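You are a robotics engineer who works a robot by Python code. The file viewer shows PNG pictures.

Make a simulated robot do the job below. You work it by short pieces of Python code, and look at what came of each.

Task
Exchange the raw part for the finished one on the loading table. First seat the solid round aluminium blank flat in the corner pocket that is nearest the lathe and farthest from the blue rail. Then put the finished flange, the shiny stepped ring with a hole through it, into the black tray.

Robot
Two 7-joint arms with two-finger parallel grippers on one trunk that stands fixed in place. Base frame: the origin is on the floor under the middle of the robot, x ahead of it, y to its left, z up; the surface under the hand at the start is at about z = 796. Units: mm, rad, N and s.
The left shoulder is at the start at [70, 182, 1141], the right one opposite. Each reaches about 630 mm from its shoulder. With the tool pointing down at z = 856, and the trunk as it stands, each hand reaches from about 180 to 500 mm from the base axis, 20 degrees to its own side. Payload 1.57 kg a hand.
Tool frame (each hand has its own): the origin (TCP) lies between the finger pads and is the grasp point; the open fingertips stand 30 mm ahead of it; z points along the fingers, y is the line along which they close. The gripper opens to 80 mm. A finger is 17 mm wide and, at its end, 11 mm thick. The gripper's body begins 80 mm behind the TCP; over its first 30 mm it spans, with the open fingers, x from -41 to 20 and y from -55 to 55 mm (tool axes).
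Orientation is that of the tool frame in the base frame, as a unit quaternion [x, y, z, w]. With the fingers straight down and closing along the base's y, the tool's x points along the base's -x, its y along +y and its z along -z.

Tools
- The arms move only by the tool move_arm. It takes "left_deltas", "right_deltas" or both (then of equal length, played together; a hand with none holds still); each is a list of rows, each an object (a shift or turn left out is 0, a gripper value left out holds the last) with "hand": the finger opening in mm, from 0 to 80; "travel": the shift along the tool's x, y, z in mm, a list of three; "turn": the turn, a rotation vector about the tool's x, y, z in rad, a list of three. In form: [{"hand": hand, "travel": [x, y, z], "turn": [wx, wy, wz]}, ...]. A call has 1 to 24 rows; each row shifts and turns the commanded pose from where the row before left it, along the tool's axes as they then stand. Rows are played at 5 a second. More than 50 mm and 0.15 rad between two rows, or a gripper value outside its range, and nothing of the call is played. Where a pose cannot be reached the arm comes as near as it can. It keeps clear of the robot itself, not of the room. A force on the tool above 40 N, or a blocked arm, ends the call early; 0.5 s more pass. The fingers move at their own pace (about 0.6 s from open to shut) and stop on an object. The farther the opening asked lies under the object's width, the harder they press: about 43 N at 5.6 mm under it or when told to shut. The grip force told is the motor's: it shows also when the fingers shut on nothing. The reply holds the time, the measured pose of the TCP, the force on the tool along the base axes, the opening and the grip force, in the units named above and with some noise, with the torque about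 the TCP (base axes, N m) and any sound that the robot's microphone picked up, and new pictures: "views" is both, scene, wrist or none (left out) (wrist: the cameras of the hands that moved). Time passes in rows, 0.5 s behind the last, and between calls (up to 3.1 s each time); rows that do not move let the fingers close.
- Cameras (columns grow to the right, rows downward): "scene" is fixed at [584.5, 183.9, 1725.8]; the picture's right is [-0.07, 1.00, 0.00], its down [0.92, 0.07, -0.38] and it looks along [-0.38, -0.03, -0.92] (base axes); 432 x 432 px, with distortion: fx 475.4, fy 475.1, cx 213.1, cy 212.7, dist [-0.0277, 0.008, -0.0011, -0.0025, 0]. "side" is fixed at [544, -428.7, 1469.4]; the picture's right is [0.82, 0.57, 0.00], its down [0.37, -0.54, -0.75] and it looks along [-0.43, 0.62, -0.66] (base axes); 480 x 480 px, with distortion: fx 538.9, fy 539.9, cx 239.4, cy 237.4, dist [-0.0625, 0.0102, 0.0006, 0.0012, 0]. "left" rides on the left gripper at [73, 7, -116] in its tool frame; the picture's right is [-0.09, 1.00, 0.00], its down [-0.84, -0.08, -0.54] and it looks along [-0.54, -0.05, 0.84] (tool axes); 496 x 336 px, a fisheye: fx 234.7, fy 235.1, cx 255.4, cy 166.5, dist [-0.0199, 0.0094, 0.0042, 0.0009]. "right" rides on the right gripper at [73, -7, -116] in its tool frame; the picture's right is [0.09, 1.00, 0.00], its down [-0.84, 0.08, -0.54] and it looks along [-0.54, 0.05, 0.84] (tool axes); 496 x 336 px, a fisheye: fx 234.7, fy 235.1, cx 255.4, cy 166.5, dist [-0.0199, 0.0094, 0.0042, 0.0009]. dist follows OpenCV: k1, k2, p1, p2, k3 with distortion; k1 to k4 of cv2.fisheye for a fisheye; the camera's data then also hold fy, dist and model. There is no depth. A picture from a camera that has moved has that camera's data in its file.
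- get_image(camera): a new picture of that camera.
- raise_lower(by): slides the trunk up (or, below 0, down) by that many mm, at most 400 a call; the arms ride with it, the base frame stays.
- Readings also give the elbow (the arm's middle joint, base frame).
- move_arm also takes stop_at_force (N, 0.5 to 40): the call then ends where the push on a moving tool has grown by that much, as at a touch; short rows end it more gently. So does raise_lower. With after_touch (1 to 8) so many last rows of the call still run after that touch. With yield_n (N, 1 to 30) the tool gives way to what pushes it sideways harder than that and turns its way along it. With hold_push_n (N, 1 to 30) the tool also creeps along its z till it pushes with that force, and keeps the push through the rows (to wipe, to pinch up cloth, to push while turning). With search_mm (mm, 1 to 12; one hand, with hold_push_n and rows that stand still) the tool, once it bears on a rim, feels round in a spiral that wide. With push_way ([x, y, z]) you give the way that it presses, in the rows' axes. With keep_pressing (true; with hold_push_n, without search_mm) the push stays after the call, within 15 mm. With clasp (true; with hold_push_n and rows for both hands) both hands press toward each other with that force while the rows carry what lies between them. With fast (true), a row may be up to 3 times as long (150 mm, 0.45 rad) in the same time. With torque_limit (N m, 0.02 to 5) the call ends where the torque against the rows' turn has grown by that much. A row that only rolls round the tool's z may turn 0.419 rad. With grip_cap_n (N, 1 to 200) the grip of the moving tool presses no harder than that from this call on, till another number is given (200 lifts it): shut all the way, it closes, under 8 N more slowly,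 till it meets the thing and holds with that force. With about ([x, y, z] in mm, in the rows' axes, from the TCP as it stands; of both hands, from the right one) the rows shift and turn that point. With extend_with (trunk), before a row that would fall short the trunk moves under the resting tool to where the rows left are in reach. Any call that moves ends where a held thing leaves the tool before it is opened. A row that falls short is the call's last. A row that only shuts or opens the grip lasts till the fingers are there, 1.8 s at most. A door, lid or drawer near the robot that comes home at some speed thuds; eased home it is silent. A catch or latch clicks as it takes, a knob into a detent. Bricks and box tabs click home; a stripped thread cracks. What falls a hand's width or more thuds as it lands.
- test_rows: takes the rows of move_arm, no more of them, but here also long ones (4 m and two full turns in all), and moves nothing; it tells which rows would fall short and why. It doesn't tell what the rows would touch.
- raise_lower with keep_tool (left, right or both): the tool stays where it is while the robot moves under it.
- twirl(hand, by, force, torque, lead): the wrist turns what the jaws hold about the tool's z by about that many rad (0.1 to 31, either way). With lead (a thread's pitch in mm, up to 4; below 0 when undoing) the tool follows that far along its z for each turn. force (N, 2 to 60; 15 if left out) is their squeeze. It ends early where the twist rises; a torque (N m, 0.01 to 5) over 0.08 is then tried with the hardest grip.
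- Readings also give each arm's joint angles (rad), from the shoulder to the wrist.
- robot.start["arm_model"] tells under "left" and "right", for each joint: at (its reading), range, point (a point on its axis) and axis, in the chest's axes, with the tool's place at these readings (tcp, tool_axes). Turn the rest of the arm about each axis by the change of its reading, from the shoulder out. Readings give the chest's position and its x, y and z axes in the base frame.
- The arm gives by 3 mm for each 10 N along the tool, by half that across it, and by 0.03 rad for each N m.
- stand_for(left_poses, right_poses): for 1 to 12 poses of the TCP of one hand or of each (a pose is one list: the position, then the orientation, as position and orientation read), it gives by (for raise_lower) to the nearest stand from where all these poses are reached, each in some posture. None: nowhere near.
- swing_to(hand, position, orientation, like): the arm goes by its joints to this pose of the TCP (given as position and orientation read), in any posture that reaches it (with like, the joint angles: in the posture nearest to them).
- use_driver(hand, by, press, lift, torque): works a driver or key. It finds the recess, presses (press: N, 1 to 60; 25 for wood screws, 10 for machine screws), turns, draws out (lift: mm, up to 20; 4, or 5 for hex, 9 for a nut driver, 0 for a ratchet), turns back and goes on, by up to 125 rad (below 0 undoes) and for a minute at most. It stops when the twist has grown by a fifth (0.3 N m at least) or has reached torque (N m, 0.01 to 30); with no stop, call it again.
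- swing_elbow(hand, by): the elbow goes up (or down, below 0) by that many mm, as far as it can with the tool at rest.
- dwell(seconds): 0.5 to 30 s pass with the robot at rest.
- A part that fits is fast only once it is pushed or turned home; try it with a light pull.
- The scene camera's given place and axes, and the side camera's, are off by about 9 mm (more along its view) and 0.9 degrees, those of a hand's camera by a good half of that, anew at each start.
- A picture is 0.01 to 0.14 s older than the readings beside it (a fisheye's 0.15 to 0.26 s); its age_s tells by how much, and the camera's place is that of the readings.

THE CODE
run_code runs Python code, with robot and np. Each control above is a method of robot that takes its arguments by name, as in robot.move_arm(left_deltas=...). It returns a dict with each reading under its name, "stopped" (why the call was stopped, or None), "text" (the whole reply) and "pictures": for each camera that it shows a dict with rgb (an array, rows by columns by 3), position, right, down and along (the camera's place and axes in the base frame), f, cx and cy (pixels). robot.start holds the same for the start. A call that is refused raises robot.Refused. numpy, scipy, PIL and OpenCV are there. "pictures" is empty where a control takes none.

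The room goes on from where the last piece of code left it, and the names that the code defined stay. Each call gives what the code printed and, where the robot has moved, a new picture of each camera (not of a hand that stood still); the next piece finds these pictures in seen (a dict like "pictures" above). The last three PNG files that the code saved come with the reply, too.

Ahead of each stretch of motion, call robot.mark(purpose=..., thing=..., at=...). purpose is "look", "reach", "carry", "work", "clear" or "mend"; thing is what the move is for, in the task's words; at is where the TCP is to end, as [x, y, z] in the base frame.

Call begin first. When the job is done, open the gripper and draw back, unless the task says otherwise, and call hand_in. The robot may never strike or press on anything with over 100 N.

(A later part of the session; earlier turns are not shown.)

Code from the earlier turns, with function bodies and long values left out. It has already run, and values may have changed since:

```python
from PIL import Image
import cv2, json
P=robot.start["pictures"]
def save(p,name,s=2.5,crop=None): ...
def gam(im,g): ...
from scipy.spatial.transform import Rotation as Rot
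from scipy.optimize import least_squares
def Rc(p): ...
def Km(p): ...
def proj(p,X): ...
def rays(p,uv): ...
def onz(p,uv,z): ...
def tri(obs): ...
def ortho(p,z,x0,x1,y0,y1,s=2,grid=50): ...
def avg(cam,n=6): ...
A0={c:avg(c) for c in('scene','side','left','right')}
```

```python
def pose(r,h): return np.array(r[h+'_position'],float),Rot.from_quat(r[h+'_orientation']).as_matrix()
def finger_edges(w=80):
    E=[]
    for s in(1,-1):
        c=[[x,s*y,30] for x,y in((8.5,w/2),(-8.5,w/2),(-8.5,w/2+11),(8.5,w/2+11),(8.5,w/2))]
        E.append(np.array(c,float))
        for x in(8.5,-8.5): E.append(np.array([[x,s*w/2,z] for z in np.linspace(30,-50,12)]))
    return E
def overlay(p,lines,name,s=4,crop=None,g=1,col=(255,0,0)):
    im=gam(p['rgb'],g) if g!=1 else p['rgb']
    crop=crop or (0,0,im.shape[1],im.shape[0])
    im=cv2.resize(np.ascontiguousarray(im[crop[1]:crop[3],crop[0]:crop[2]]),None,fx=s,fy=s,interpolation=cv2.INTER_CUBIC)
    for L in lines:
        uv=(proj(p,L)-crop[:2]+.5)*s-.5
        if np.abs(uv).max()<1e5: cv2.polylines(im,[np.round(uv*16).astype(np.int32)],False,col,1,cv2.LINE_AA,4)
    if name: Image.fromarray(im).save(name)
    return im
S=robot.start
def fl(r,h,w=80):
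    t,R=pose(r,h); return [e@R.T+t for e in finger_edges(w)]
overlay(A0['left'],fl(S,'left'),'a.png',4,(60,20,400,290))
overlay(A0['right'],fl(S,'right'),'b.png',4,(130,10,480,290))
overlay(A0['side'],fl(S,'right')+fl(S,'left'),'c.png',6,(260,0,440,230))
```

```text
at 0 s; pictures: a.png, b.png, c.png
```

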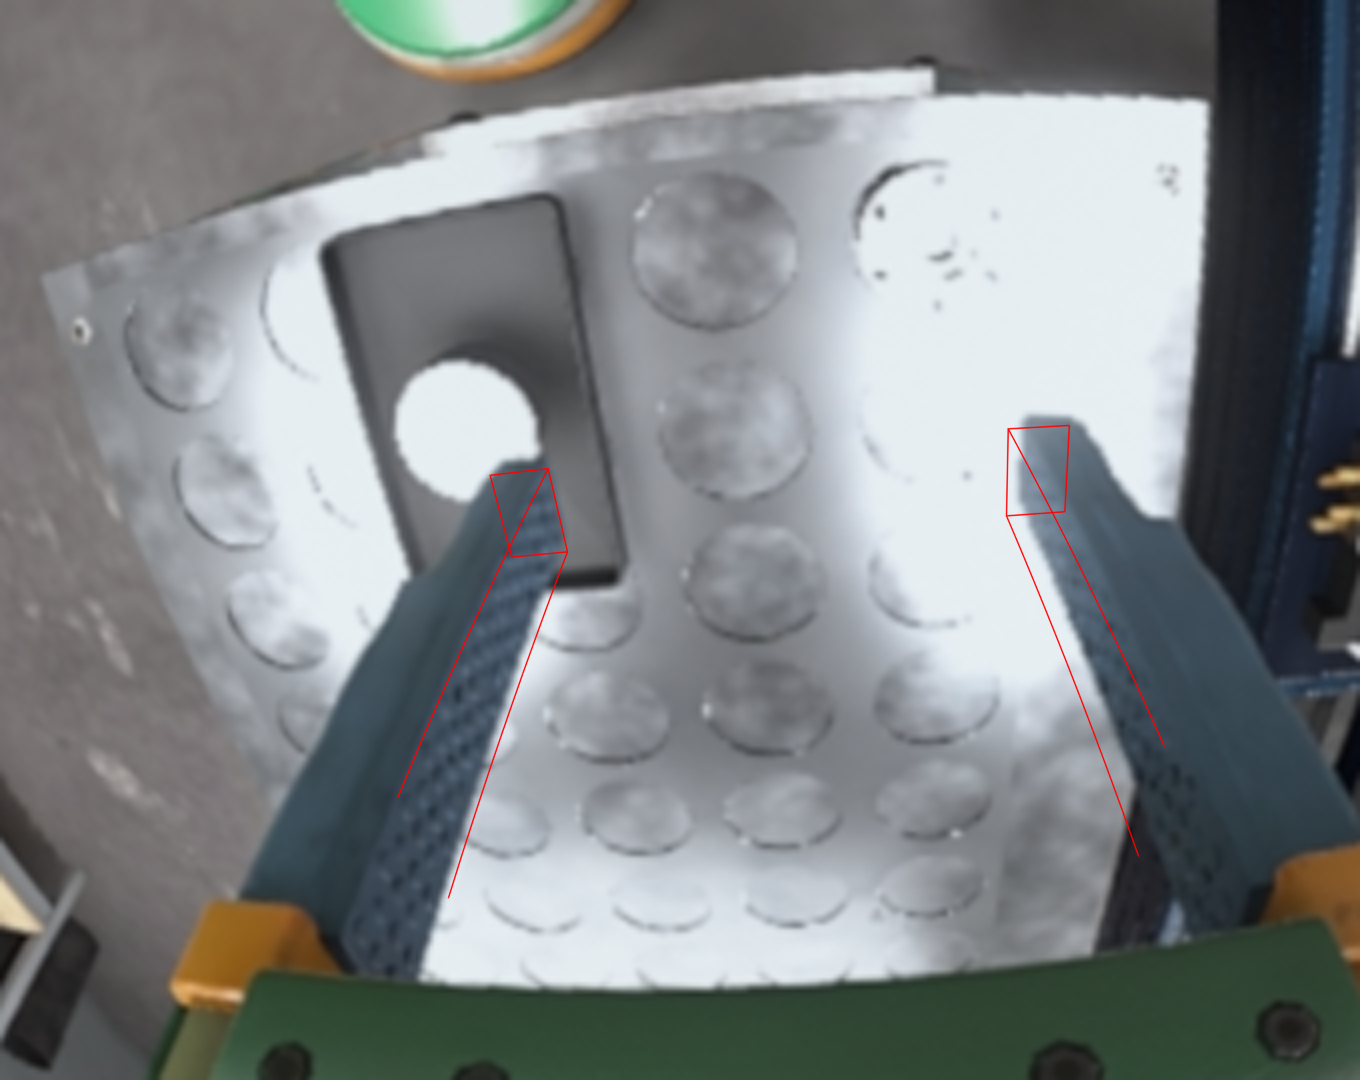

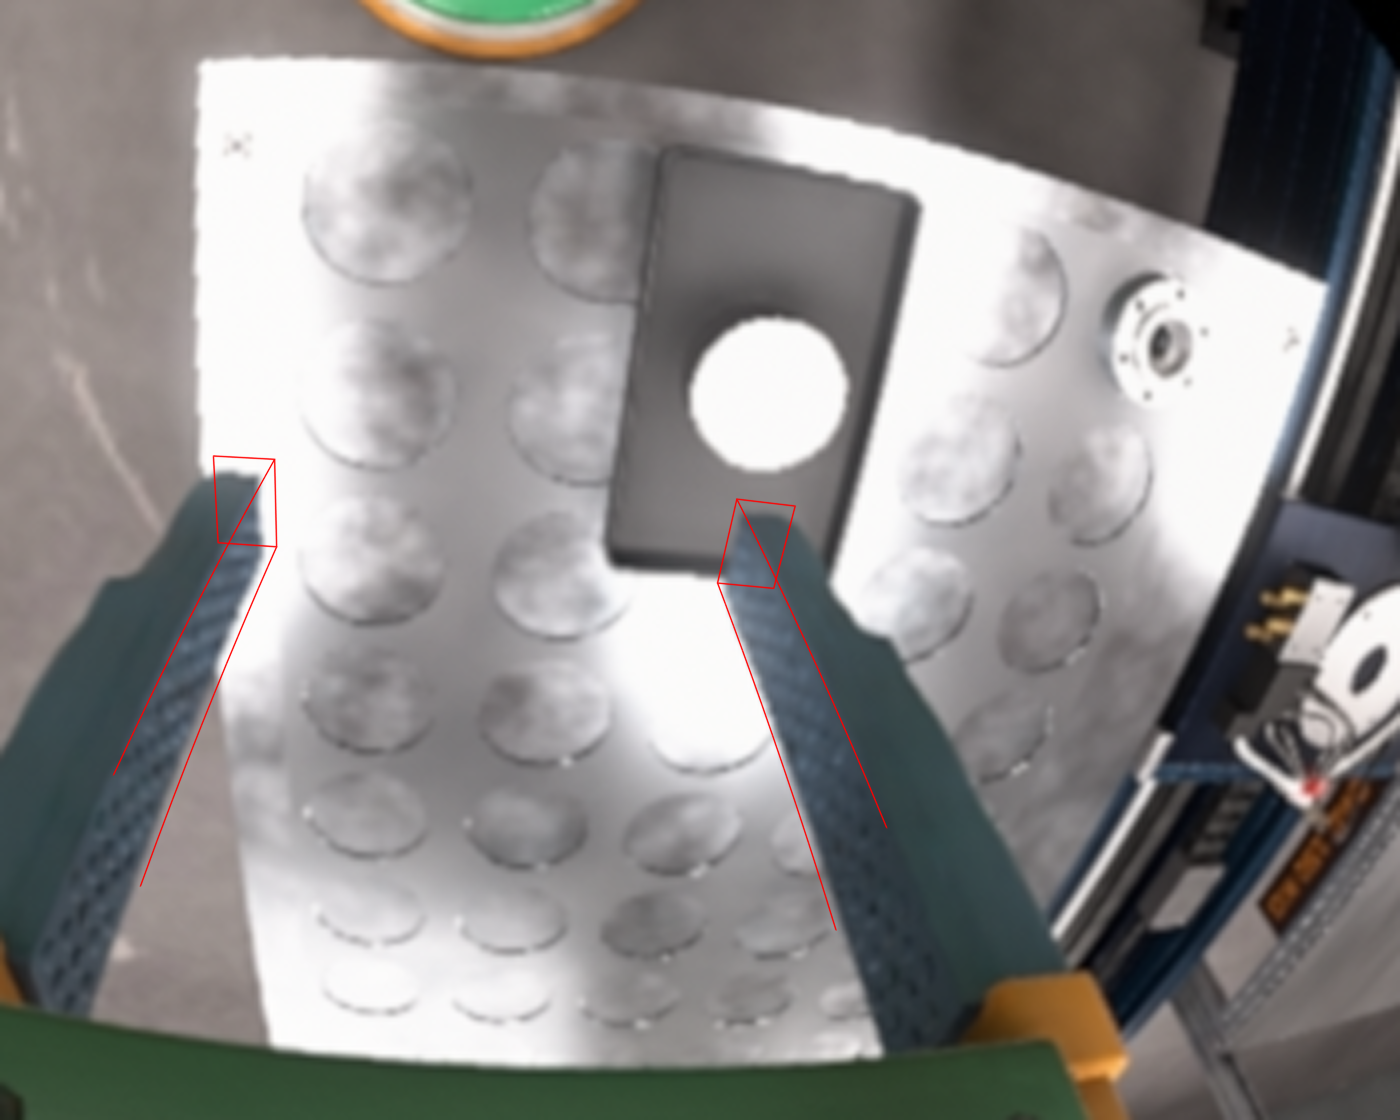

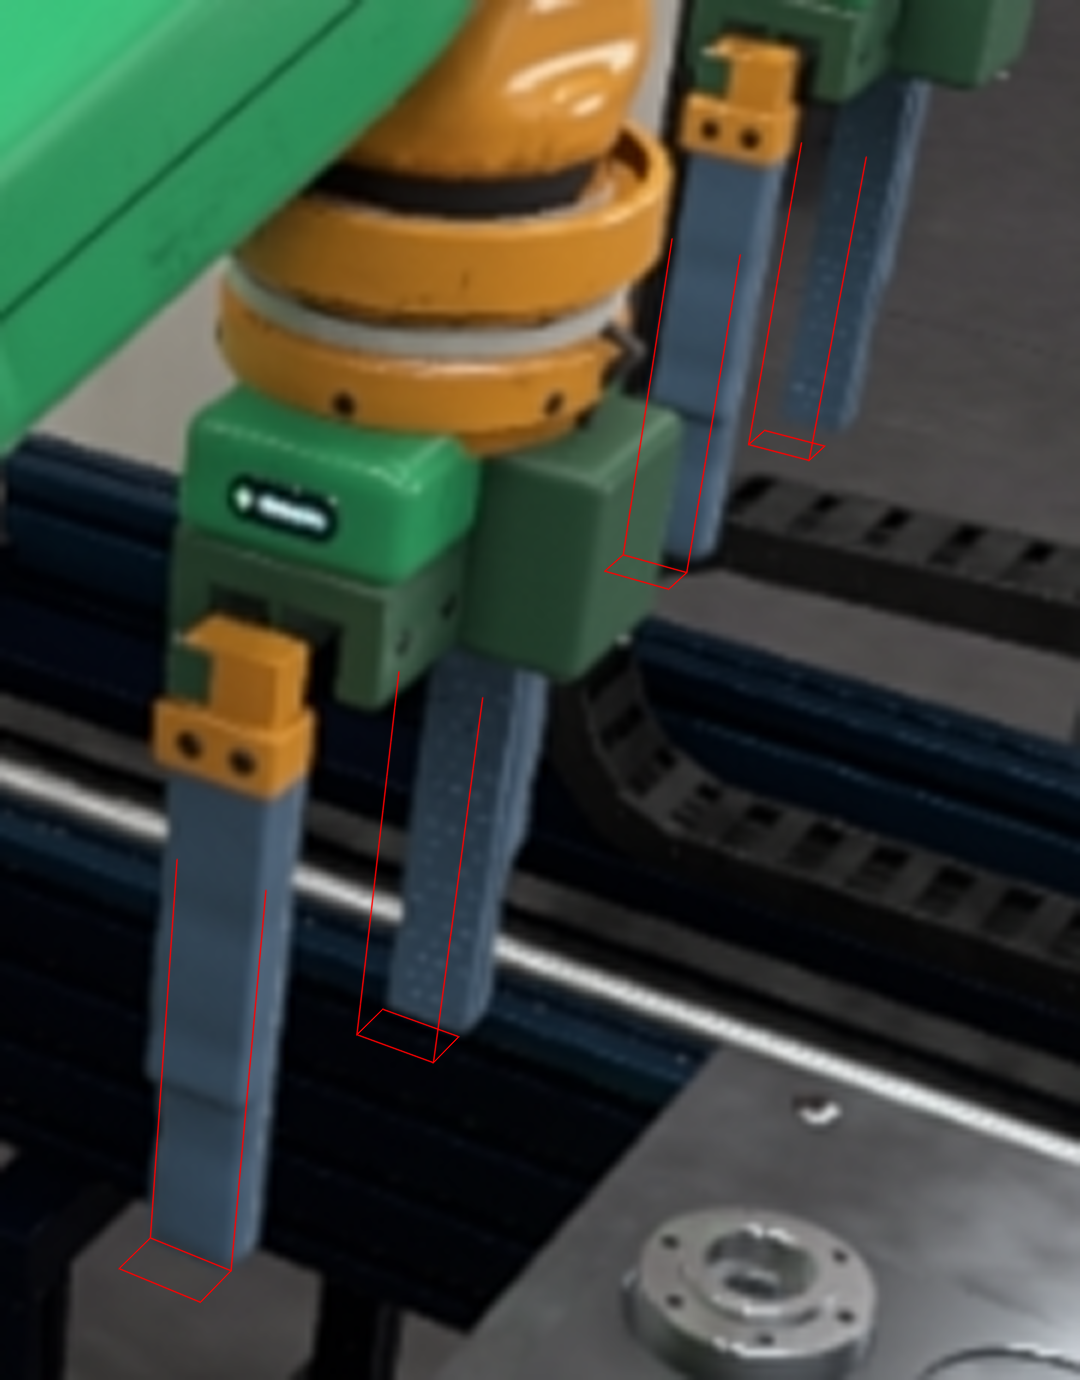

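```python
overlay(A0['scene'],fl(S,'right')+fl(S,'left'),'c.png',4,(50,120,410,230))
def px(pt,crop,s): return (np.array(pt,float)+.5)/s-.5+np.array(crop[:2])
# parameters: name -> (init, prior sigma)
PR={}
for c,(st,sr) in dict(scene=(7,.012),side=(7,.012),left=(3.5,.007),right=(3.5,.007)).items():
    PR[c]=(np.zeros(6),np.array([st,st,st*1.5,sr,sr,sr]))
PR['grid']=(np.array([310,-27,98,108,0,796,40.7]),np.array([30,30,5,5,.05,3,3]))
PR['blank']=(np.array([378,160,832,38.]),np.array([30,30,30,5]))
PR['flange']=(np.array([310,404,815,31,0,37.5]),np.array([30,30,30,5,1,5]))
for n,v in dict(sA=[280,-100,798],sB=[280,530,798],cA=[238,-120,796],cB=[238,550,796]).items(): PR[n]=(np.array(v,float),np.array([30,30,4.]))
TH={k:v[0].copy() for k,v in PR.items()}
V={c+'0':(c,A0[c]) for c in A0}
def cor(p,d):
    q=dict(p);R=Rc(p);U,_,Vt=np.linalg.svd(R);R=U@Vt
    q['position']=p['position']+d[:3]@R; R2=Rot.from_rotvec(d[3:]).as_matrix()@R
    q['right'],q['down'],q['along']=R2; return q
def cam(v,T=None):
    T=T or TH; d=T[V[v][0]]
    if 'v_'+v in T: d=d+T['v_'+v]
    return cor(V[v][1],d)
def pk(i,j,T=None):
    g=(T or TH)['grid'];c,s=np.cos(g[4]),np.sin(g[4]);a,b=i*g[2],j*g[3]
    return np.array([g[0]+c*a-s*b,g[1]+s*a+c*b,g[5]])
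def hole(k,T):
    f=T['flange'];a=np.pi+k*np.pi/3+f[4];return np.array([f[0]+f[3]*np.cos(a),f[1]+f[3]*np.sin(a),f[2]])
PTS=[]  # view, fn(T)->X, uv, sigma
def addp(v,crop,s,d):
    for n,pt in d.items():
        fn=(lambda T,k=int(n[1]):hole(k,T)) if n[0]=='h' else (lambda T,n=n:T[n])
        PTS.append((v,fn,px(pt,crop,s),0.8 if n[0]=='c' else 0.35,n))
addp('left0',(60,20),4,dict(sA=(80,331),sB=(1168,178),cA=(44,273),cB=(1206,104),h0=(939,179),h1=(880,212),h2=(880,274),h3=(938,305),h4=(992,276),h5=(995,215)))
addp('right0',(130,10),4,dict(sA=(236,146),sB=(1290,337),cA=(201,63),cB=(1325,289),h0=(1181,293),h1=(1140,305),h2=(1124,358),h3=(1147,396),h4=(1187,383),h5=(1204,331)))
addp('scene0',(60,120),4,dict(sA=(115,467),sB=(1327,566),cA=(91,391),cB=(1364,491),h0=(1098,532),h1=(1043,555),h2=(1039,615),h3=(1092,653),h4=(1148,629),h5=(1151,568)))
addp('side0',(180,150),4,dict(sA=(168,988),sB=(863,137),cA=(41,969),h0=(767,228),h1=(769,267),h2=(829,291),h3=(884,277),h4=(879,237)))
def addtip(v,r,h,loc,shift,sig=.7):
    t,R=pose(r,h);X=t+R@np.array(loc,float);PTS.append((v,lambda T,X=X:X,proj(V[v][1],X)[0]+np.array(shift),sig,'tip'+h))
addtip('side0',S,'right',(0,-45.5,30),(30/6,-33/6));addtip('side0',S,'right',(0,45.5,30),(31/6,-29/6));addtip('side0',S,'left',(0,45.5,30),(33/6,-26/6))
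addtip('left0',S,'left',(8.5,0,30),(6/4,-13/4));addtip('right0',S,'right',(8.5,0,30),(-7/4,12/4))
CIR=[] # view, fn(T)->(centre,r), uv, sigma_px, name
def solve(verbose=True):
    global TH
    keys=list(PR);sz=np.cumsum([0]+[len(PR[k][0]) for k in keys])
    un=lambda x:{k:x[sz[i]:sz[i+1]] for i,k in enumerate(keys)}
    x0=np.concatenate([TH.get(k,PR[k][0]) for k in keys]);m=np.concatenate([PR[k][0] for k in keys]);sg=np.concatenate([PR[k][1] for k in keys])
    loc=[rays(V[v][1],uv)@np.linalg.inv(Rc(V[v][1])) for v,fn,uv,s,n in CIR]
    def res(x,parts=False):
        T=un(x);C={v:cam(v,T) for v in V};o=[]
        for v,fn,uv,s,n in PTS:o.append((proj(C[v],fn(T))[0]-uv)/s)
        for (v,fn,uv,s,n),l in zip(CIR,loc):
            c,r=fn(T);p=C[v];d=l@Rc(p);t=(c[2]-p['position'][2])/d[:,2];X=p['position']+d*t[:,None]
            e=(np.linalg.norm(X[:,:2]-c[:2],axis=1)-r)/(t/p['f'])/s
            o.append(np.sign(e)*np.sqrt(4*np.log1p(e*e/4)))
        if parts:return o
        return np.concatenate(o+[(x-m)/sg])
    r=least_squares(res,x0,x_scale=sg,max_nfev=40)
    TH=un(r.x);SD=un(np.sqrt(np.diag(np.linalg.inv(r.jac.T@r.jac))))
    if verbose:
        np.set_printoptions(suppress=True,precision=3,linewidth=150)
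        for k in keys:print(k,TH[k],'+-',SD[k])
        o=res(r.x,True)
        print('bad',[(p[0],p[4],np.round(e*p[3],1)) for p,e in zip(PTS,o) if np.abs(e).max()>2])
        print('cost',2*r.cost,len(r.fun))
solve()
def circ(c,r,n=72): a=np.linspace(0,2*np.pi,n+1);return np.c_[c[0]+r*np.cos(a),c[1]+r*np.sin(a),np.full(n+1,c[2])]
def model(): return [circ(pk(i,j),TH['grid'][6]) for i in range(7) for j in range(5)]+[circ(TH['blank'][:3],TH['blank'][3]),circ(TH['flange'][:3],TH['flange'][5])]
overlay(cam('scene0'),model(),'a.png',3,(30,190,432,432));overlay(cam('right0'),model(),'b.png',3,(130,10,480,290))
```

```text
scene [-2.216  0.405 -3.637  0.004  0.005  0.013] +- [5.162 5.823 3.463 0.006 0.005 0.003]
side [-1.424  2.582 -2.808  0.006  0.007  0.005] +- [2.104 2.288 4.002 0.004 0.003 0.004]
left [-0.944  1.193  0.844  0.006 -0.     0.003] +- [0.793 0.953 2.474 0.004 0.004 0.003]
right [ 1.058 -1.032  2.524 -0.009 -0.    -0.004] +- [0.784 0.876 2.154 0.005 0.004 0.003]
grid [310.  -27.   98.  108.    0.  796.   40.7] +- [30.   30.    5.    5.    0.05  3.    3.  ]
blank [378. 160. 832.  38.] +- [30. 30. 30.  5.]
flange [310.12  399.602 812.731  31.478  -0.055  37.5  ] +- [1.444 1.568 1.734 0.22  0.006 5.   ]
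sA [ 282.923 -103.558  798.651] +- [1.528 1.82  2.216]
sB [281.178 523.007 795.916] +- [1.735 2.427 2.32 ]
cA [ 240.866 -123.131  797.009] +- [1.758 2.043 2.466]
cB [240.496 543.438 796.873] +- [2.114 2.843 2.947]
bad []
cost 25.325299883818683 139
at 0 s; pictures: c.png, a.png, b.png
```

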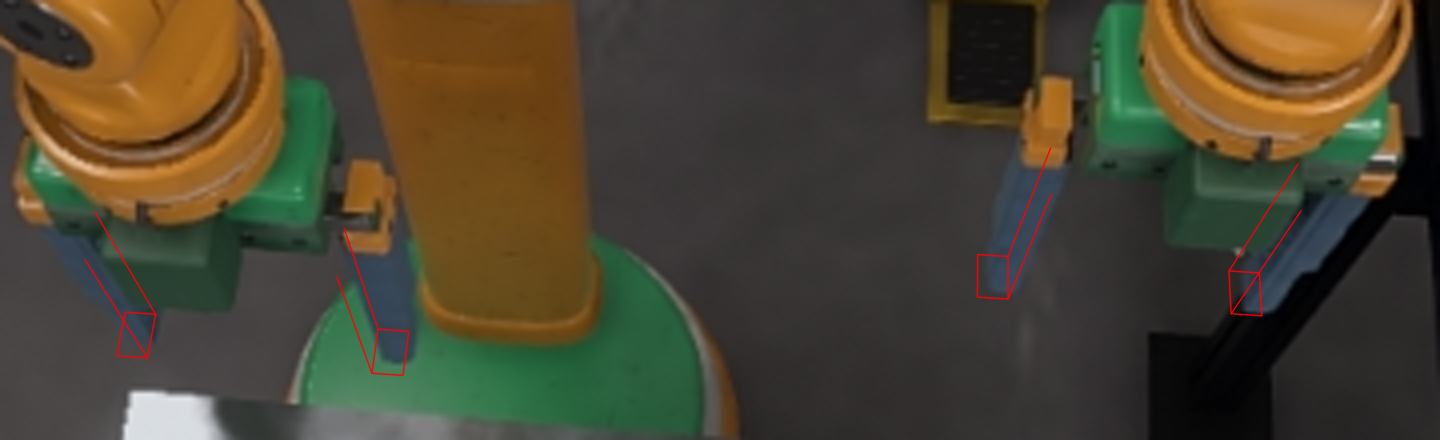

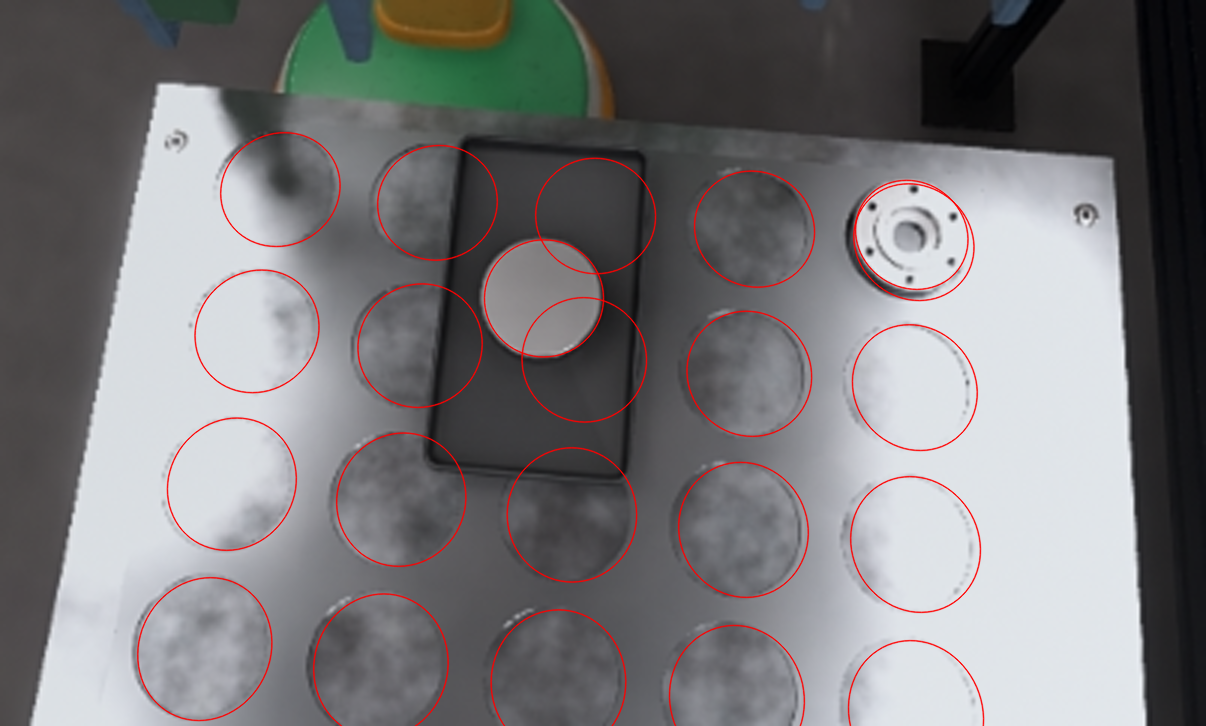

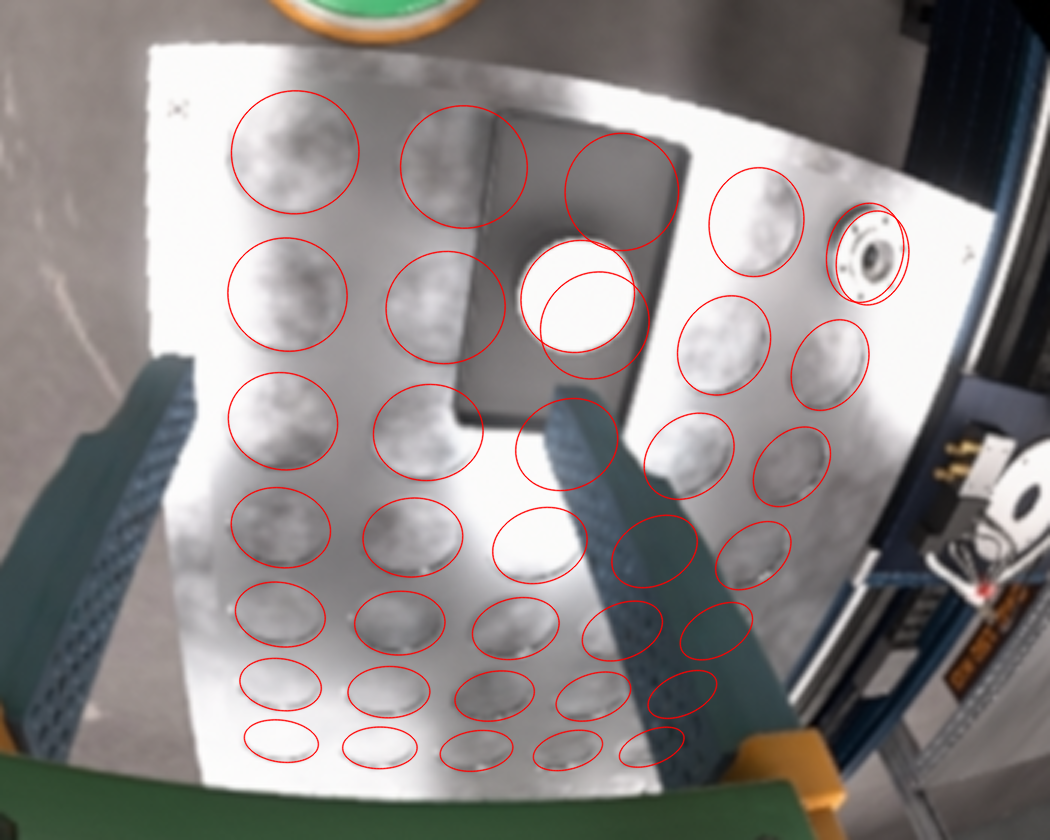

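```python
from scipy.ndimage import map_coordinates, gaussian_filter1d
addtip('scene0',S,'right',(0,45.5,30),(8/4,-10/4),1);addtip('scene0',S,'right',(0,-45.5,30),(8/4,-11/4),1)
addtip('scene0',S,'left',(0,-45.5,30),(9/4,-3/4),1);addtip('scene0',S,'left',(0,45.5,30),(10/4,0),1)
def extract(v,c,r,mode,w=6,n=48,thr=3,mask=None):
    p=cam(v);rgb=p.get('rgbf',p['rgb'].astype(float));g=rgb.mean(2);sat=(rgb.max(2)-rgb.min(2))/(g+1)
    rs=np.arange(-w-4,w+4,.2);out=[]
    for a in np.arange(n)*2*np.pi/n:
        u=np.array([np.cos(a),np.sin(a),0]);X=c+np.outer(r+rs,u);uv=proj(p,X)
        if uv.min()<2 or uv[:,0].max()>g.shape[1]-3 or uv[:,1].max()>g.shape[0]-3:continue
        if map_coordinates(sat,uv[:,::-1].T,order=1).max()>.16:continue
        if mask is not None and map_coordinates(mask,uv[:,::-1].T,order=0).max()>0:continue
        pr=np.mean([map_coordinates(g,proj(p,c+np.outer(r+rs,[np.cos(a+da),np.sin(a+da),0]))[:,::-1].T,order=1) for da in np.linspace(-.05,.05,5)],0)
        step=np.linalg.norm(uv[-1]-uv[0])/len(rs);sg=.7/step
        sc={'ridge':lambda:gaussian_filter1d(pr-pr.mean(),sg,order=2,mode='nearest')*sg**2,'down':lambda:-gaussian_filter1d(pr,sg,order=1,mode='nearest')*sg,'up':lambda:gaussian_filter1d(pr,sg,order=1,mode='nearest')*sg}[mode]()
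        k=20+np.argmax(sc[20:-20])
        if sc[k]>thr and 20<k<len(rs)-21:out.append(uv[k])
    return np.array(out)
def traymask(v):
    p=cam(v);m=np.zeros(p['rgb'].shape[:2],np.uint8)
    pts=np.array([[x,y,z] for x in np.linspace(262,490,9) for y in np.linspace(88,230,5) for z in(796,818)])
    cv2.fillConvexPoly(m,cv2.convexHull(proj(p,pts).astype(np.int32)),1);return m
def addpockets(v,w=6,skip=((0,4),)):
    global CIR
    CIR=[c for c in CIR if not(c[0]==v and c[4][0]=='p')];m=traymask(v)
    for i in range(6):
        for j in range(5):
            if (i,j) in skip:continue
            uv=extract(v,pk(i,j)-[0,0,1],TH['grid'][6],'ridge',w,24,1.8,m)
            if len(uv)>2:CIR.append((v,lambda T,i=i,j=j:(pk(i,j,T)-[0,0,1],T['grid'][6]),uv,.6,'p%d%d'%(i,j)))
def addblank(v,w=5):
    global CIR
    CIR=[c for c in CIR if not(c[0]==v and c[4]=='blank')]
    uv=extract(v,TH['blank'][:3],TH['blank'][3],'down',w,36,8)
    d=np.linalg.norm(cam(v)['position']-TH['blank'][:3])/V[v][1]['f']
    PR['rb_'+v]=(np.array([.2 if V[v][0][0]=='s' else .8]),np.array([.15 if V[v][0][0]=='s' else .6]))
    CIR.append((v,lambda T:(T['blank'][:3],T['blank'][3]+d*T['rb_'+v][0]),uv,.4,'blank'))
TH['grid'][1]=-30;TH['grid'][3]=107.5
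for w in(5,3):
    for v in V:addpockets(v,w);addblank(v)
    solve(w==3)
overlay(cam('side0'),model(),'a.png',4,(180,150,480,480));overlay(cam('left0'),model()+fl(S,'left'),'b.png',4,(60,20,400,290))
```

```text
scene [-1.494 -5.296 -0.6    0.012  0.003  0.012] +- [1.735 2.    1.64  0.002 0.002 0.002]
side [-4.877  4.611  4.951  0.003 -0.001  0.01 ] +- [1.281 0.937 1.84  0.001 0.002 0.002]
left [-1.19  -0.086 -0.388  0.015 -0.004  0.001] +- [0.506 0.493 0.862 0.001 0.001 0.002]
right [ 0.339 -2.462  2.529 -0.001 -0.005 -0.006] +- [0.487 0.487 0.786 0.001 0.001 0.002]
grid [312.454 -27.614  97.103 107.01    0.    799.701  39.925] +- [0.539 0.59  0.223 0.224 0.002 0.852 0.101]
blank [378.969 160.049 835.718  37.853] +- [0.425 0.411 0.746 0.215]
flange [312.037 400.593 815.935  31.346  -0.054  37.5  ] +- [0.615 0.681 0.91  0.173 0.005 5.   ]
sA [ 284.94  -100.003  800.885] +- [0.7   0.784 1.081]
sB [283.492 523.429 799.654] +- [0.885 1.18  1.328]
cA [ 243.23  -119.326  798.776] +- [1.059 1.097 1.656]
cB [242.781 544.496 798.673] +- [1.381 1.947 2.675]
rb_scene0 [0.13] +- [0.106]
rb_side0 [0.291] +- [0.119]
rb_left0 [0.546] +- [0.126]
rb_right0 [0.438] +- [0.124]
bad []
cost 560.0547417823129 1249
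at 0 s; pictures: a.png, b.png
```

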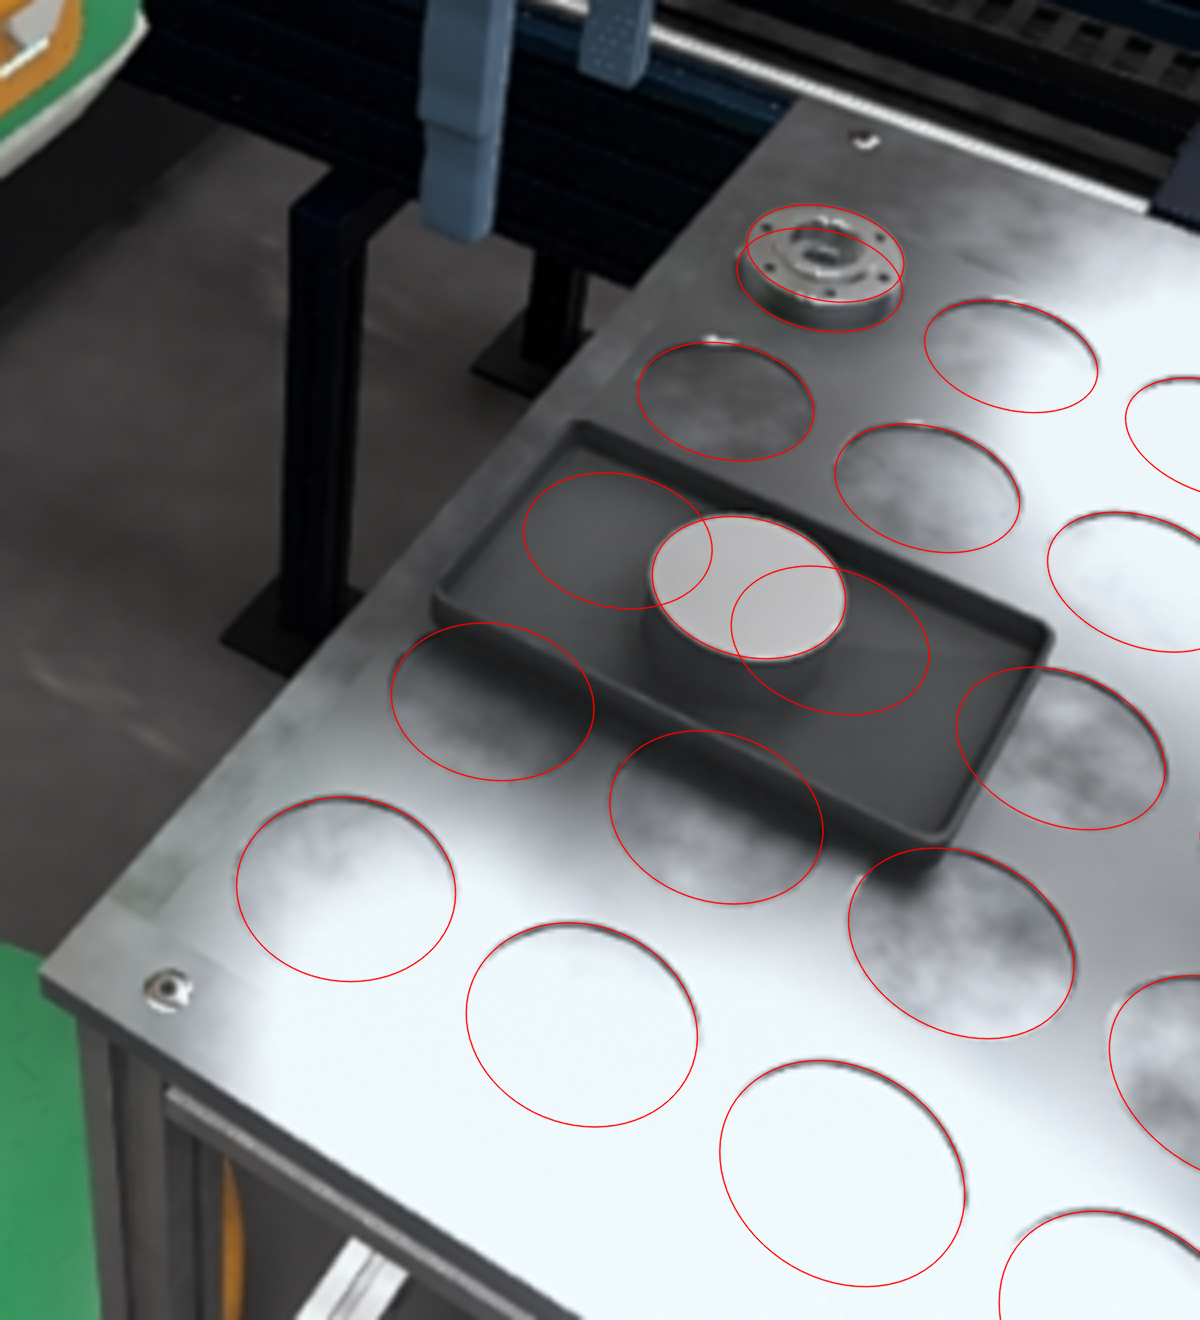

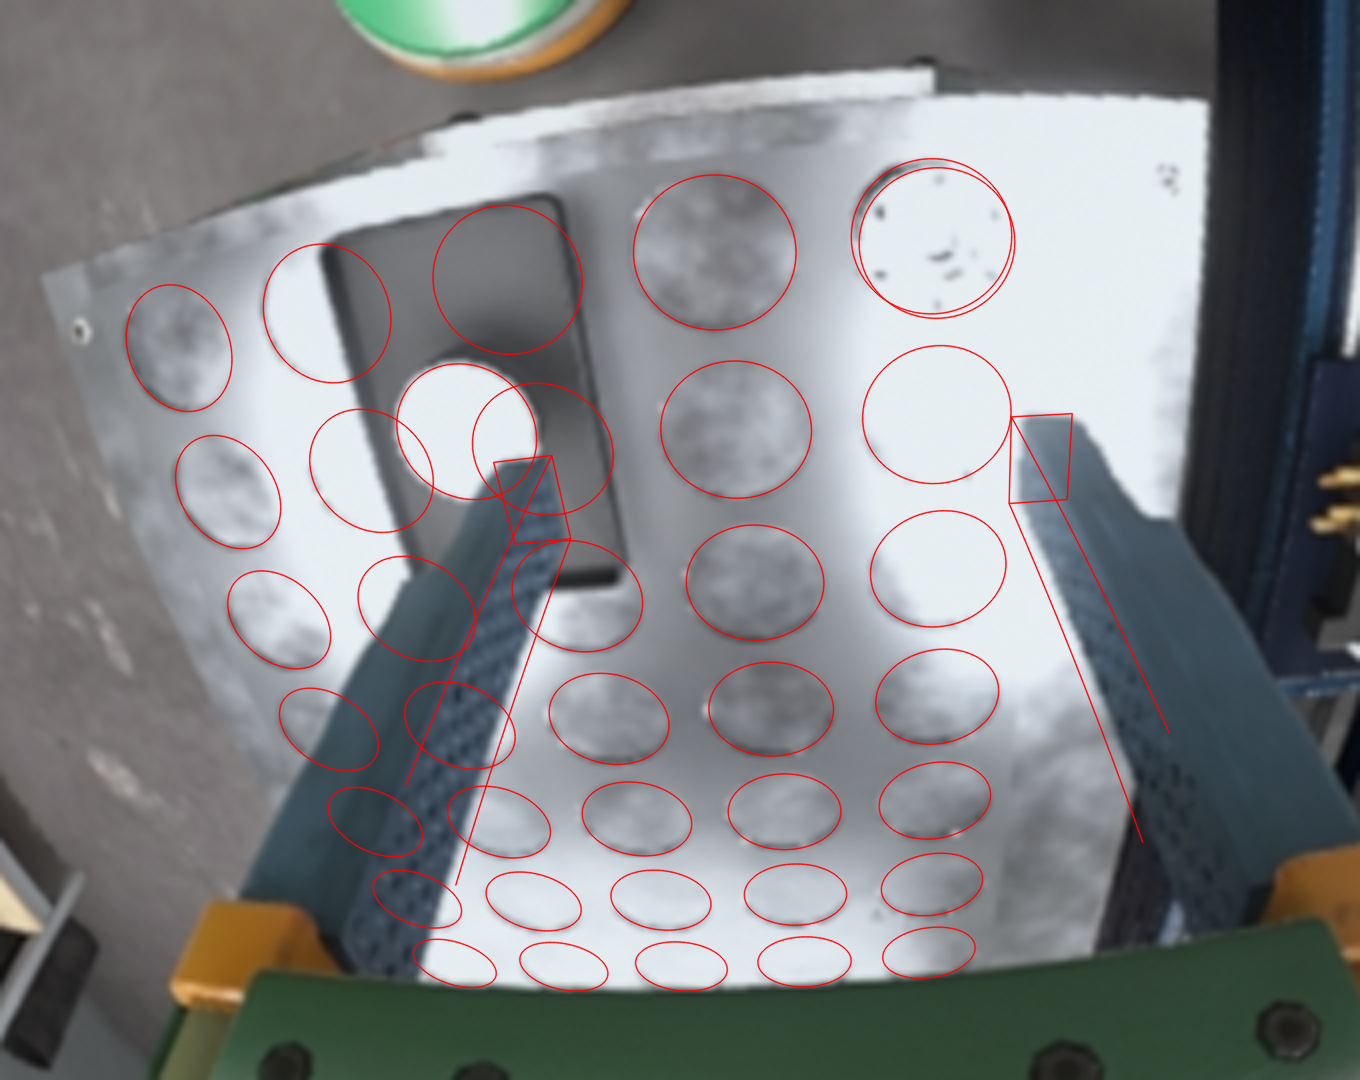

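```python
for a,b in (((499,466),(436,597)),((739,484),(580,424)),((713,916),(1052,632)),((450,899),(936,844))):
    print(tri([(cam('scene0'),px(a,(60,120),4)),(cam('side0'),px(b,(180,150),4))]))
RD=np.diag([-1.,1,-1])
def rows_from(p0,R0,pts,R1=None,hand=None):
    R1=R0 if R1 is None else R1;n=len(pts);w=Rot.from_matrix(R0.T@R1).as_rotvec()/n
    p=np.array(p0,float);R=R0.copy();out=[]
    for q in pts:
        row={'travel':(R.T@(q-p)).tolist(),'turn':w.tolist()}
        if hand is not None:row['hand']=hand
        out.append(row);p=q;R=R@Rot.from_rotvec(w).as_matrix()
    return out
def bez(ctrl,n,ease=True):
    from math import comb
    c=np.array(ctrl,float);m=len(c)-1;t=np.linspace(0,1,400)[:,None]
    B=sum(comb(m,i)*t**i*(1-t)**(m-i)*c[i] for i in range(m+1));s=np.r_[0,np.cumsum(np.linalg.norm(np.diff(B,axis=0),axis=1))]
    u=np.arange(1,n+1)/n
    if ease:u=.25*u+.75*(1-np.cos(np.pi*u))/2
    return np.array([np.interp(u*s[-1],s,B[:,k]) for k in range(3)]).T
pl,Rl=pose(S,'left');pr,Rr=pose(S,'right')
L=rows_from(pl,Rl,bez([pl,[379,160,1080],[379,160,895]],12),RD,80)
Rr_=rows_from(pr,Rr,bez([pr,[290,-210,1136]],12))
print(robot.test_rows(left_deltas=L,right_deltas=Rr_)['text'])
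way=np.array([[379,160,895],[379,160,842],[379,160,890],[312,-28,890],[312,-28,835],[312,-28,900],[312,400,900],[312,400,833],[312,400,890],[378,162,890],[378,162,839],[360,200,980]],float)
print(robot.test_rows(left_deltas=rows_from(pl,Rl,way),right_deltas=rows_from(pr,Rr,np.array([[290,-210,1136.]]*len(way))))['text'])
print(robot.stand_for(left_poses=[list(w)+[0,1,0,0] for w in way])['text'])
print(robot.stand_for(right_poses=[[379,160,842,0,1,0,0]])['text'])
```

```text
(array([272.818,  98.932, 816.979]), [array([-0. ,  0.4]), array([-0.4, -0.3])])
(array([272.975, 220.498, 819.386]), [array([-0. ,  0.4]), array([-0.4, -0.3])])
(array([484.886, 221.466, 820.246]), [array([-0.1,  0.6]), array([-0.6, -0.3])])
(array([485.766,  99.141, 817.903]), [array([ 0. , -0.3]), array([0.3, 0.2])])
left hand would fall short: row 12 (row 12: joint 1, 2 at its end (1 is at the shoulder); short by 5.0 mm and 0.0 rad; another posture of the arm reaches the last pose; with extend_with the robot looks for a place from which the rows are in reach)
left hand would fall short: row 1, 2, 3, 4, 5, 6, 7, 10, 11 (row 1: joint 1, 2 at its end (1 is at the shoulder); short by 4.0 mm and 0.0 rad; another posture of the arm reaches the last pose; with extend_with the robot looks for a place from which the rows are in reach)
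by: 100.0
by: None
at 0 s; pictures: scene, side
```

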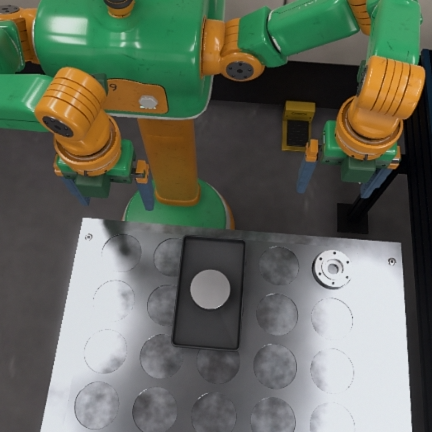

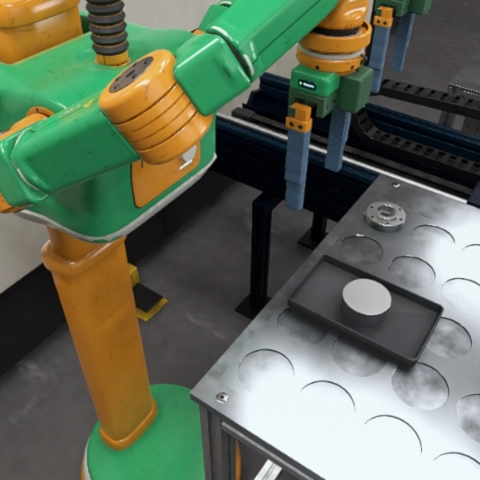

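```python
AM=S['arm_model'];CH=np.array(S['chest position']);CA=np.array(S['chest axes']).T
def fk(h,q,dz=0,allp=False):
    m=AM[h];R=np.eye(3);t=np.zeros(3);pts=[]
    for i in range(7):
        p=np.array(m['point'][i]);a=np.array(m['axis'][i]);a=a/np.linalg.norm(a);pts.append(R@p+t)
        Ri=cv2.Rodrigues(a*(q[i]-m['at'][i]))[0];t=t+R@(p-Ri@p);R=R@Ri
    X=CA@(R@np.array(m['tcp'])+t)+CH+[0,0,dz];RR=CA@R@np.array(m['tool_axes']).T
    if allp:return X,RR,np.array(pts)@CA.T+CH+[0,0,dz]
    return X,RR
print(fk('left',S['left_joint angles']))
rg=np.array(AM['left']['range'])
def ik(h,X,R,q0,dz=0,wm=1.):
    mid=rg.mean(1);hw=(rg[:,1]-rg[:,0])/2
    def f(q):
        x,r=fk(h,q,dz);mar=hw-np.abs(q-mid)
        return np.r_[(x-X),300*Rot.from_matrix(r@R.T).as_rotvec(),wm*3*np.exp(-mar/.25)]
    s=least_squares(f,np.clip(q0,rg[:,0]+1e-3,rg[:,1]-1e-3),bounds=(rg[:,0],rg[:,1]),max_nfev=150)
    return s.x,np.linalg.norm(s.fun[:6]),(hw-np.abs(s.x-mid)).min()
keyp=dict(blank=[379,160,842],pocket=[312,-28,835],pocketup=[312,-28,890],flange=[312,400,833],flup=[312,400,890])
for dz in(100,50,0,-80,-160):
    for seed in([-.8,2.2,0,1.4,2.2,-1.8,.2],[1.9,.3,1.3,1.2,1.2,1.9,1.8],[1.9,.3,-1.3,1.2,-1.2,1.9,-1.8],[1.9,.6,-1.6,1.2,2,-1.9,0]):
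        print('dz',dz,seed)
        for k in('blank','pocket','flange'):
            q,e,m=ik('left',np.array(keyp[k],float),RD,np.array(seed),dz)
            print('   ',k,np.round(q,2),round(e,1),round(m,2),np.round(fk('left',q,dz,True)[2][3]))
```

```text
(array([ 280.943,  327.35 , 1137.382]), array([[-1.   , -0.002,  0.001],
       [-0.002,  1.   ,  0.001],
       [-0.001,  0.001, -1.   ]]))
dz 100 [-0.8, 2.2, 0, 1.4, 2.2, -1.8, 0.2]
    blank [-1.15  2.57  0.36  1.89  1.68 -0.46  1.04] 98.5 0.0 [ 249.  294. 1297.]
    pocket [-1.15  2.57  0.64  2.23  1.38 -0.6   1.58] 190.0 0.0 [ 251.  289. 1301.]
    flange [-1.15  2.12  0.    1.55  2.14 -0.38 -0.03] 54.1 0.0 [ 182.  368. 1266.]
dz 100 [1.9, 0.3, 1.3, 1.2, 1.2, 1.9, 1.8]
    blank [ 1.52 -0.4   2.57  1.24  1.16  0.62  2.49] 6.4 0.0 [ 274.  107. 1210.]
    pocket [ 1.11 -0.4   2.57  0.48  0.87  0.82  3.  ] 117.1 0.0 [ 246.  107. 1132.]
    flange [1.08 0.11 1.89 1.1  1.93 1.15 1.77] 0.0 0.51 [ 256.  227. 1133.]
dz 100 [1.9, 0.3, -1.3, 1.2, -1.2, 1.9, -1.8]
    blank [ 1.11  0.55 -1.72  1.29 -1.87  1.1  -2.3 ] 0.0 0.7 [ 245.  277. 1150.]
    pocket [ 0.96 -0.04 -1.67  1.17 -2.13  1.28 -1.82] 0.0 0.36 [ 246.  151. 1113.]
    flange [ 1.08  1.17 -1.87  1.25 -1.57  0.79 -3.  ] 15.7 0.0 [ 159.  374. 1185.]
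dz 100 [1.9, 0.6, -1.6, 1.2, 2, -1.9, 0]
    blank [ 1.05  0.56 -1.62  1.29  1.21 -1.15  0.82] 0.0 0.86 [ 240.  278. 1141.]
    pocket [ 0.93 -0.03 -1.62  1.17  0.97 -1.31  1.3 ] 0.0 0.37 [ 243.  152. 1108.]
    flange [ 0.75  1.13 -1.34  1.1   1.5  -0.95 -0.05] 0.0 1.05 [ 150.  370. 1161.]
dz 50 [-0.8, 2.2, 0, 1.4, 2.2, -1.8, 0.2]
    blank [-1.15  2.57  0.47  1.85  1.76 -0.6   0.98] 61.0 0.0 [ 250.  292. 1249.]
    pocket [-1.15  2.57  0.76  2.22  1.47 -0.7   1.55] 159.9 0.0 [ 251.  288. 1253.]
    flange [-1.15  2.2   0.    1.44  2.39 -0.49 -0.21] 13.5 0.0 [ 196.  358. 1222.]
dz 50 [1.9, 0.3, 1.3, 1.2, 1.2, 1.9, 1.8]
    blank [ 1.69 -0.4   2.57  1.36  1.13  0.73  2.45] 20.4 0.0 [ 276.  107. 1195.]
    pocket [ 1.26 -0.4   2.57  0.51  0.88  1.01  3.  ] 135.8 0.0 [ 260.  107. 1110.]
    flange [1.31 0.08 1.95 1.33 1.75 1.16 1.65] 0.0 0.48 [ 276.  219. 1126.]
dz 50 [1.9, 0.3, -1.3, 1.2, -1.2, 1.9, -1.8]
    blank [ 1.26  0.64 -1.73  1.49 -1.81  1.21 -2.23] 0.0 0.77 [ 248.  294. 1129.]
    pocket [ 1.14  0.02 -1.71  1.39 -1.98  1.36 -1.7 ] 0.0 0.42 [ 267.  163. 1096.]
    flange [ 1.29  1.3  -1.92  1.41 -1.57  0.94 -3.  ] 9.6 0.0 [ 143.  386. 1161.]
dz 50 [1.9, 0.6, -1.6, 1.2, 2, -1.9, 0]
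    blank [ 1.24  0.64 -1.7   1.49  1.32 -1.22  0.91] 0.0 0.78 [ 246.  295. 1126.]
    pocket [ 1.13  0.02 -1.7   1.39  1.16 -1.37  1.44] 0.0 0.42 [ 267.  163. 1095.]
    flange [ 0.91  1.29 -1.42  1.33  1.51 -1.06  0.04] 0.0 0.95 [ 136.  385. 1143.]
dz 0 [-0.8, 2.2, 0, 1.4, 2.2, -1.8, 0.2]
    blank [-1.15  2.57  0.61  1.79  1.84 -0.78  0.94] 28.8 0.0 [ 251.  290. 1201.]
    pocket [-1.15  2.57  0.9   2.22  1.58 -0.82  1.53] 134.4 0.0 [ 251.  286. 1206.]
    flange [-0.94  2.08  0.07  1.48  2.13 -0.73 -0.07] 0.1 0.21 [ 170.  371. 1185.]
dz 0 [1.9, 0.3, 1.3, 1.2, 1.2, 1.9, 1.8]
    blank [ 1.86 -0.4   2.57  1.45  1.07  0.84  2.44] 29.5 0.0 [ 272.  107. 1182.]
    pocket [ 1.43 -0.4   2.57  0.55  0.88  1.18  3.  ] 151.3 0.0 [ 271.  107. 1093.]
    flange [1.54 0.07 1.99 1.48 1.56 1.16 1.59] 0.0 0.47 [ 286.  216. 1124.]
dz 0 [1.9, 0.3, -1.3, 1.2, -1.2, 1.9, -1.8]
    blank [ 1.44  0.69 -1.78  1.62 -1.69  1.28 -2.19] 0.0 0.72 [ 250.  304. 1112.]
    pocket [ 1.35  0.04 -1.75  1.53 -1.79  1.38 -1.61] 0.0 0.44 [ 283.  168. 1088.]
    flange [ 1.53  1.4  -1.97  1.53 -1.57  1.13 -3.  ] 6.7 0.0 [ 127.  393. 1129.]
dz 0 [1.9, 0.6, -1.6, 1.2, 2, -1.9, 0]
    blank [ 1.44  0.69 -1.78  1.62  1.45 -1.29  0.95] 0.0 0.72 [ 249.  304. 1111.]
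    pocket [ 1.35  0.04 -1.75  1.53  1.35 -1.38  1.53] 0.0 0.44 [ 283.  168. 1088.]
    flange [ 1.15  1.4  -1.52  1.48  1.53 -1.2   0.08] 0.0 0.81 [ 123.  393. 1117.]
dz -80 [-0.8, 2.2, 0, 1.4, 2.2, -1.8, 0.2]
    blank [-1.1   2.55  0.85  1.71  1.94 -1.11  0.88] 0.2 0.02 [ 246.  290. 1134.]
    pocket [-1.15  2.57  1.16  2.17  1.75 -1.05  1.5 ] 105.6 0.0 [ 251.  283. 1131.]
    flange [-0.49  1.87  0.14  1.59  1.84 -1.21  0.06] 0.0 0.67 [ 120.  390. 1109.]
dz -80 [1.9, 0.3, 1.3, 1.2, 1.2, 1.9, 1.8]
    blank [ 2.14 -0.4   2.57  1.52  0.91  1.03  2.5 ] 35.5 0.0 [ 254.  107. 1154.]
    pocket [ 1.72 -0.4   2.57  0.61  0.88  1.45  3.  ] 166.3 0.0 [ 276.  107. 1072.]
    flange [1.89 0.06 2.   1.59 1.22 1.14 1.64] 0.0 0.47 [ 278.  216. 1120.]
dz -80 [1.9, 0.3, -1.3, 1.2, -1.2, 1.9, -1.8]
    blank [ 1.76  0.72 -1.87  1.71 -1.45  1.38 -2.19] 0.0 0.63 [ 246.  309. 1087.]
    pocket [ 1.69  0.05 -1.76  1.63 -1.47  1.38 -1.58] 0.0 0.45 [ 288.  170. 1081.]
    flange [ 1.75  1.49 -1.84  1.62 -1.57  1.48 -3.  ] 5.9 0.0 [ 109.  397. 1061.]
dz -80 [1.9, 0.6, -1.6, 1.2, 2, -1.9, 0]
    blank [ 1.76  0.72 -1.87  1.71  1.69 -1.38  0.95] 0.0 0.63 [ 246.  309. 1087.]
    pocket [ 1.69  0.05 -1.76  1.63  1.68 -1.38  1.56] 0.0 0.45 [ 288.  170. 1081.]
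    flange [ 1.65  1.49 -1.73  1.59  1.58 -1.49  0.1 ] 0.0 0.52 [ 110.  397. 1060.]
dz -160 [-0.8, 2.2, 0, 1.4, 2.2, -1.8, 0.2]
    blank [-0.98  2.5   1.05  1.65  2.02 -1.41  0.85] 0.1 0.07 [ 231.  297. 1074.]
    pocket [-1.15  2.57  1.43  2.09  1.9  -1.31  1.48] 93.3 0.0 [ 249.  282. 1057.]
    flange [-0.22  1.98  0.08  1.54  1.98 -1.43  0.01] 0.0 0.57 [ 111.  381. 1062.]
dz -160 [1.9, 0.3, 1.3, 1.2, 1.2, 1.9, 1.8]
    blank [ 2.37 -0.4   2.57  1.48  0.75  1.25  2.61] 31.6 0.0 [ 227.  107. 1114.]
    pocket [ 2.02 -0.4   2.57  0.67  0.87  1.7   3.  ] 167.2 0.0 [ 263.  107. 1052.]
    flange [2.19 0.06 1.98 1.54 0.9  1.22 1.8 ] 0.0 0.46 [ 252.  215. 1098.]
dz -160 [1.9, 0.3, -1.3, 1.2, -1.2, 1.9, -1.8]
    blank [ 2.07  0.68 -1.96  1.65 -1.19  1.49 -2.26] 0.0 0.52 [ 235.  302. 1060.]
    pocket [ 2.01  0.04 -1.77  1.59 -1.13  1.41 -1.68] 0.0 0.44 [ 270.  169. 1069.]
    flange [ 1.69  1.46 -1.42  1.59 -1.56  1.84 -3.  ] 6.9 0.0 [115. 396. 989.]
dz -160 [1.9, 0.6, -1.6, 1.2, 2, -1.9, 0]
    blank [ 2.07  0.68 -1.96  1.65  1.95 -1.49  0.88] 0.0 0.52 [ 234.  302. 1061.]
    pocket [ 2.    0.05 -1.76  1.59  2.   -1.41  1.47] 0.0 0.45 [ 271.  169. 1067.]
    flange [ 2.25  1.44 -2.06  1.54  1.65 -1.77  0.09] 0.0 0.24 [ 113.  395. 1002.]
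at 0 s; pictures: none, as the robot has not moved
```

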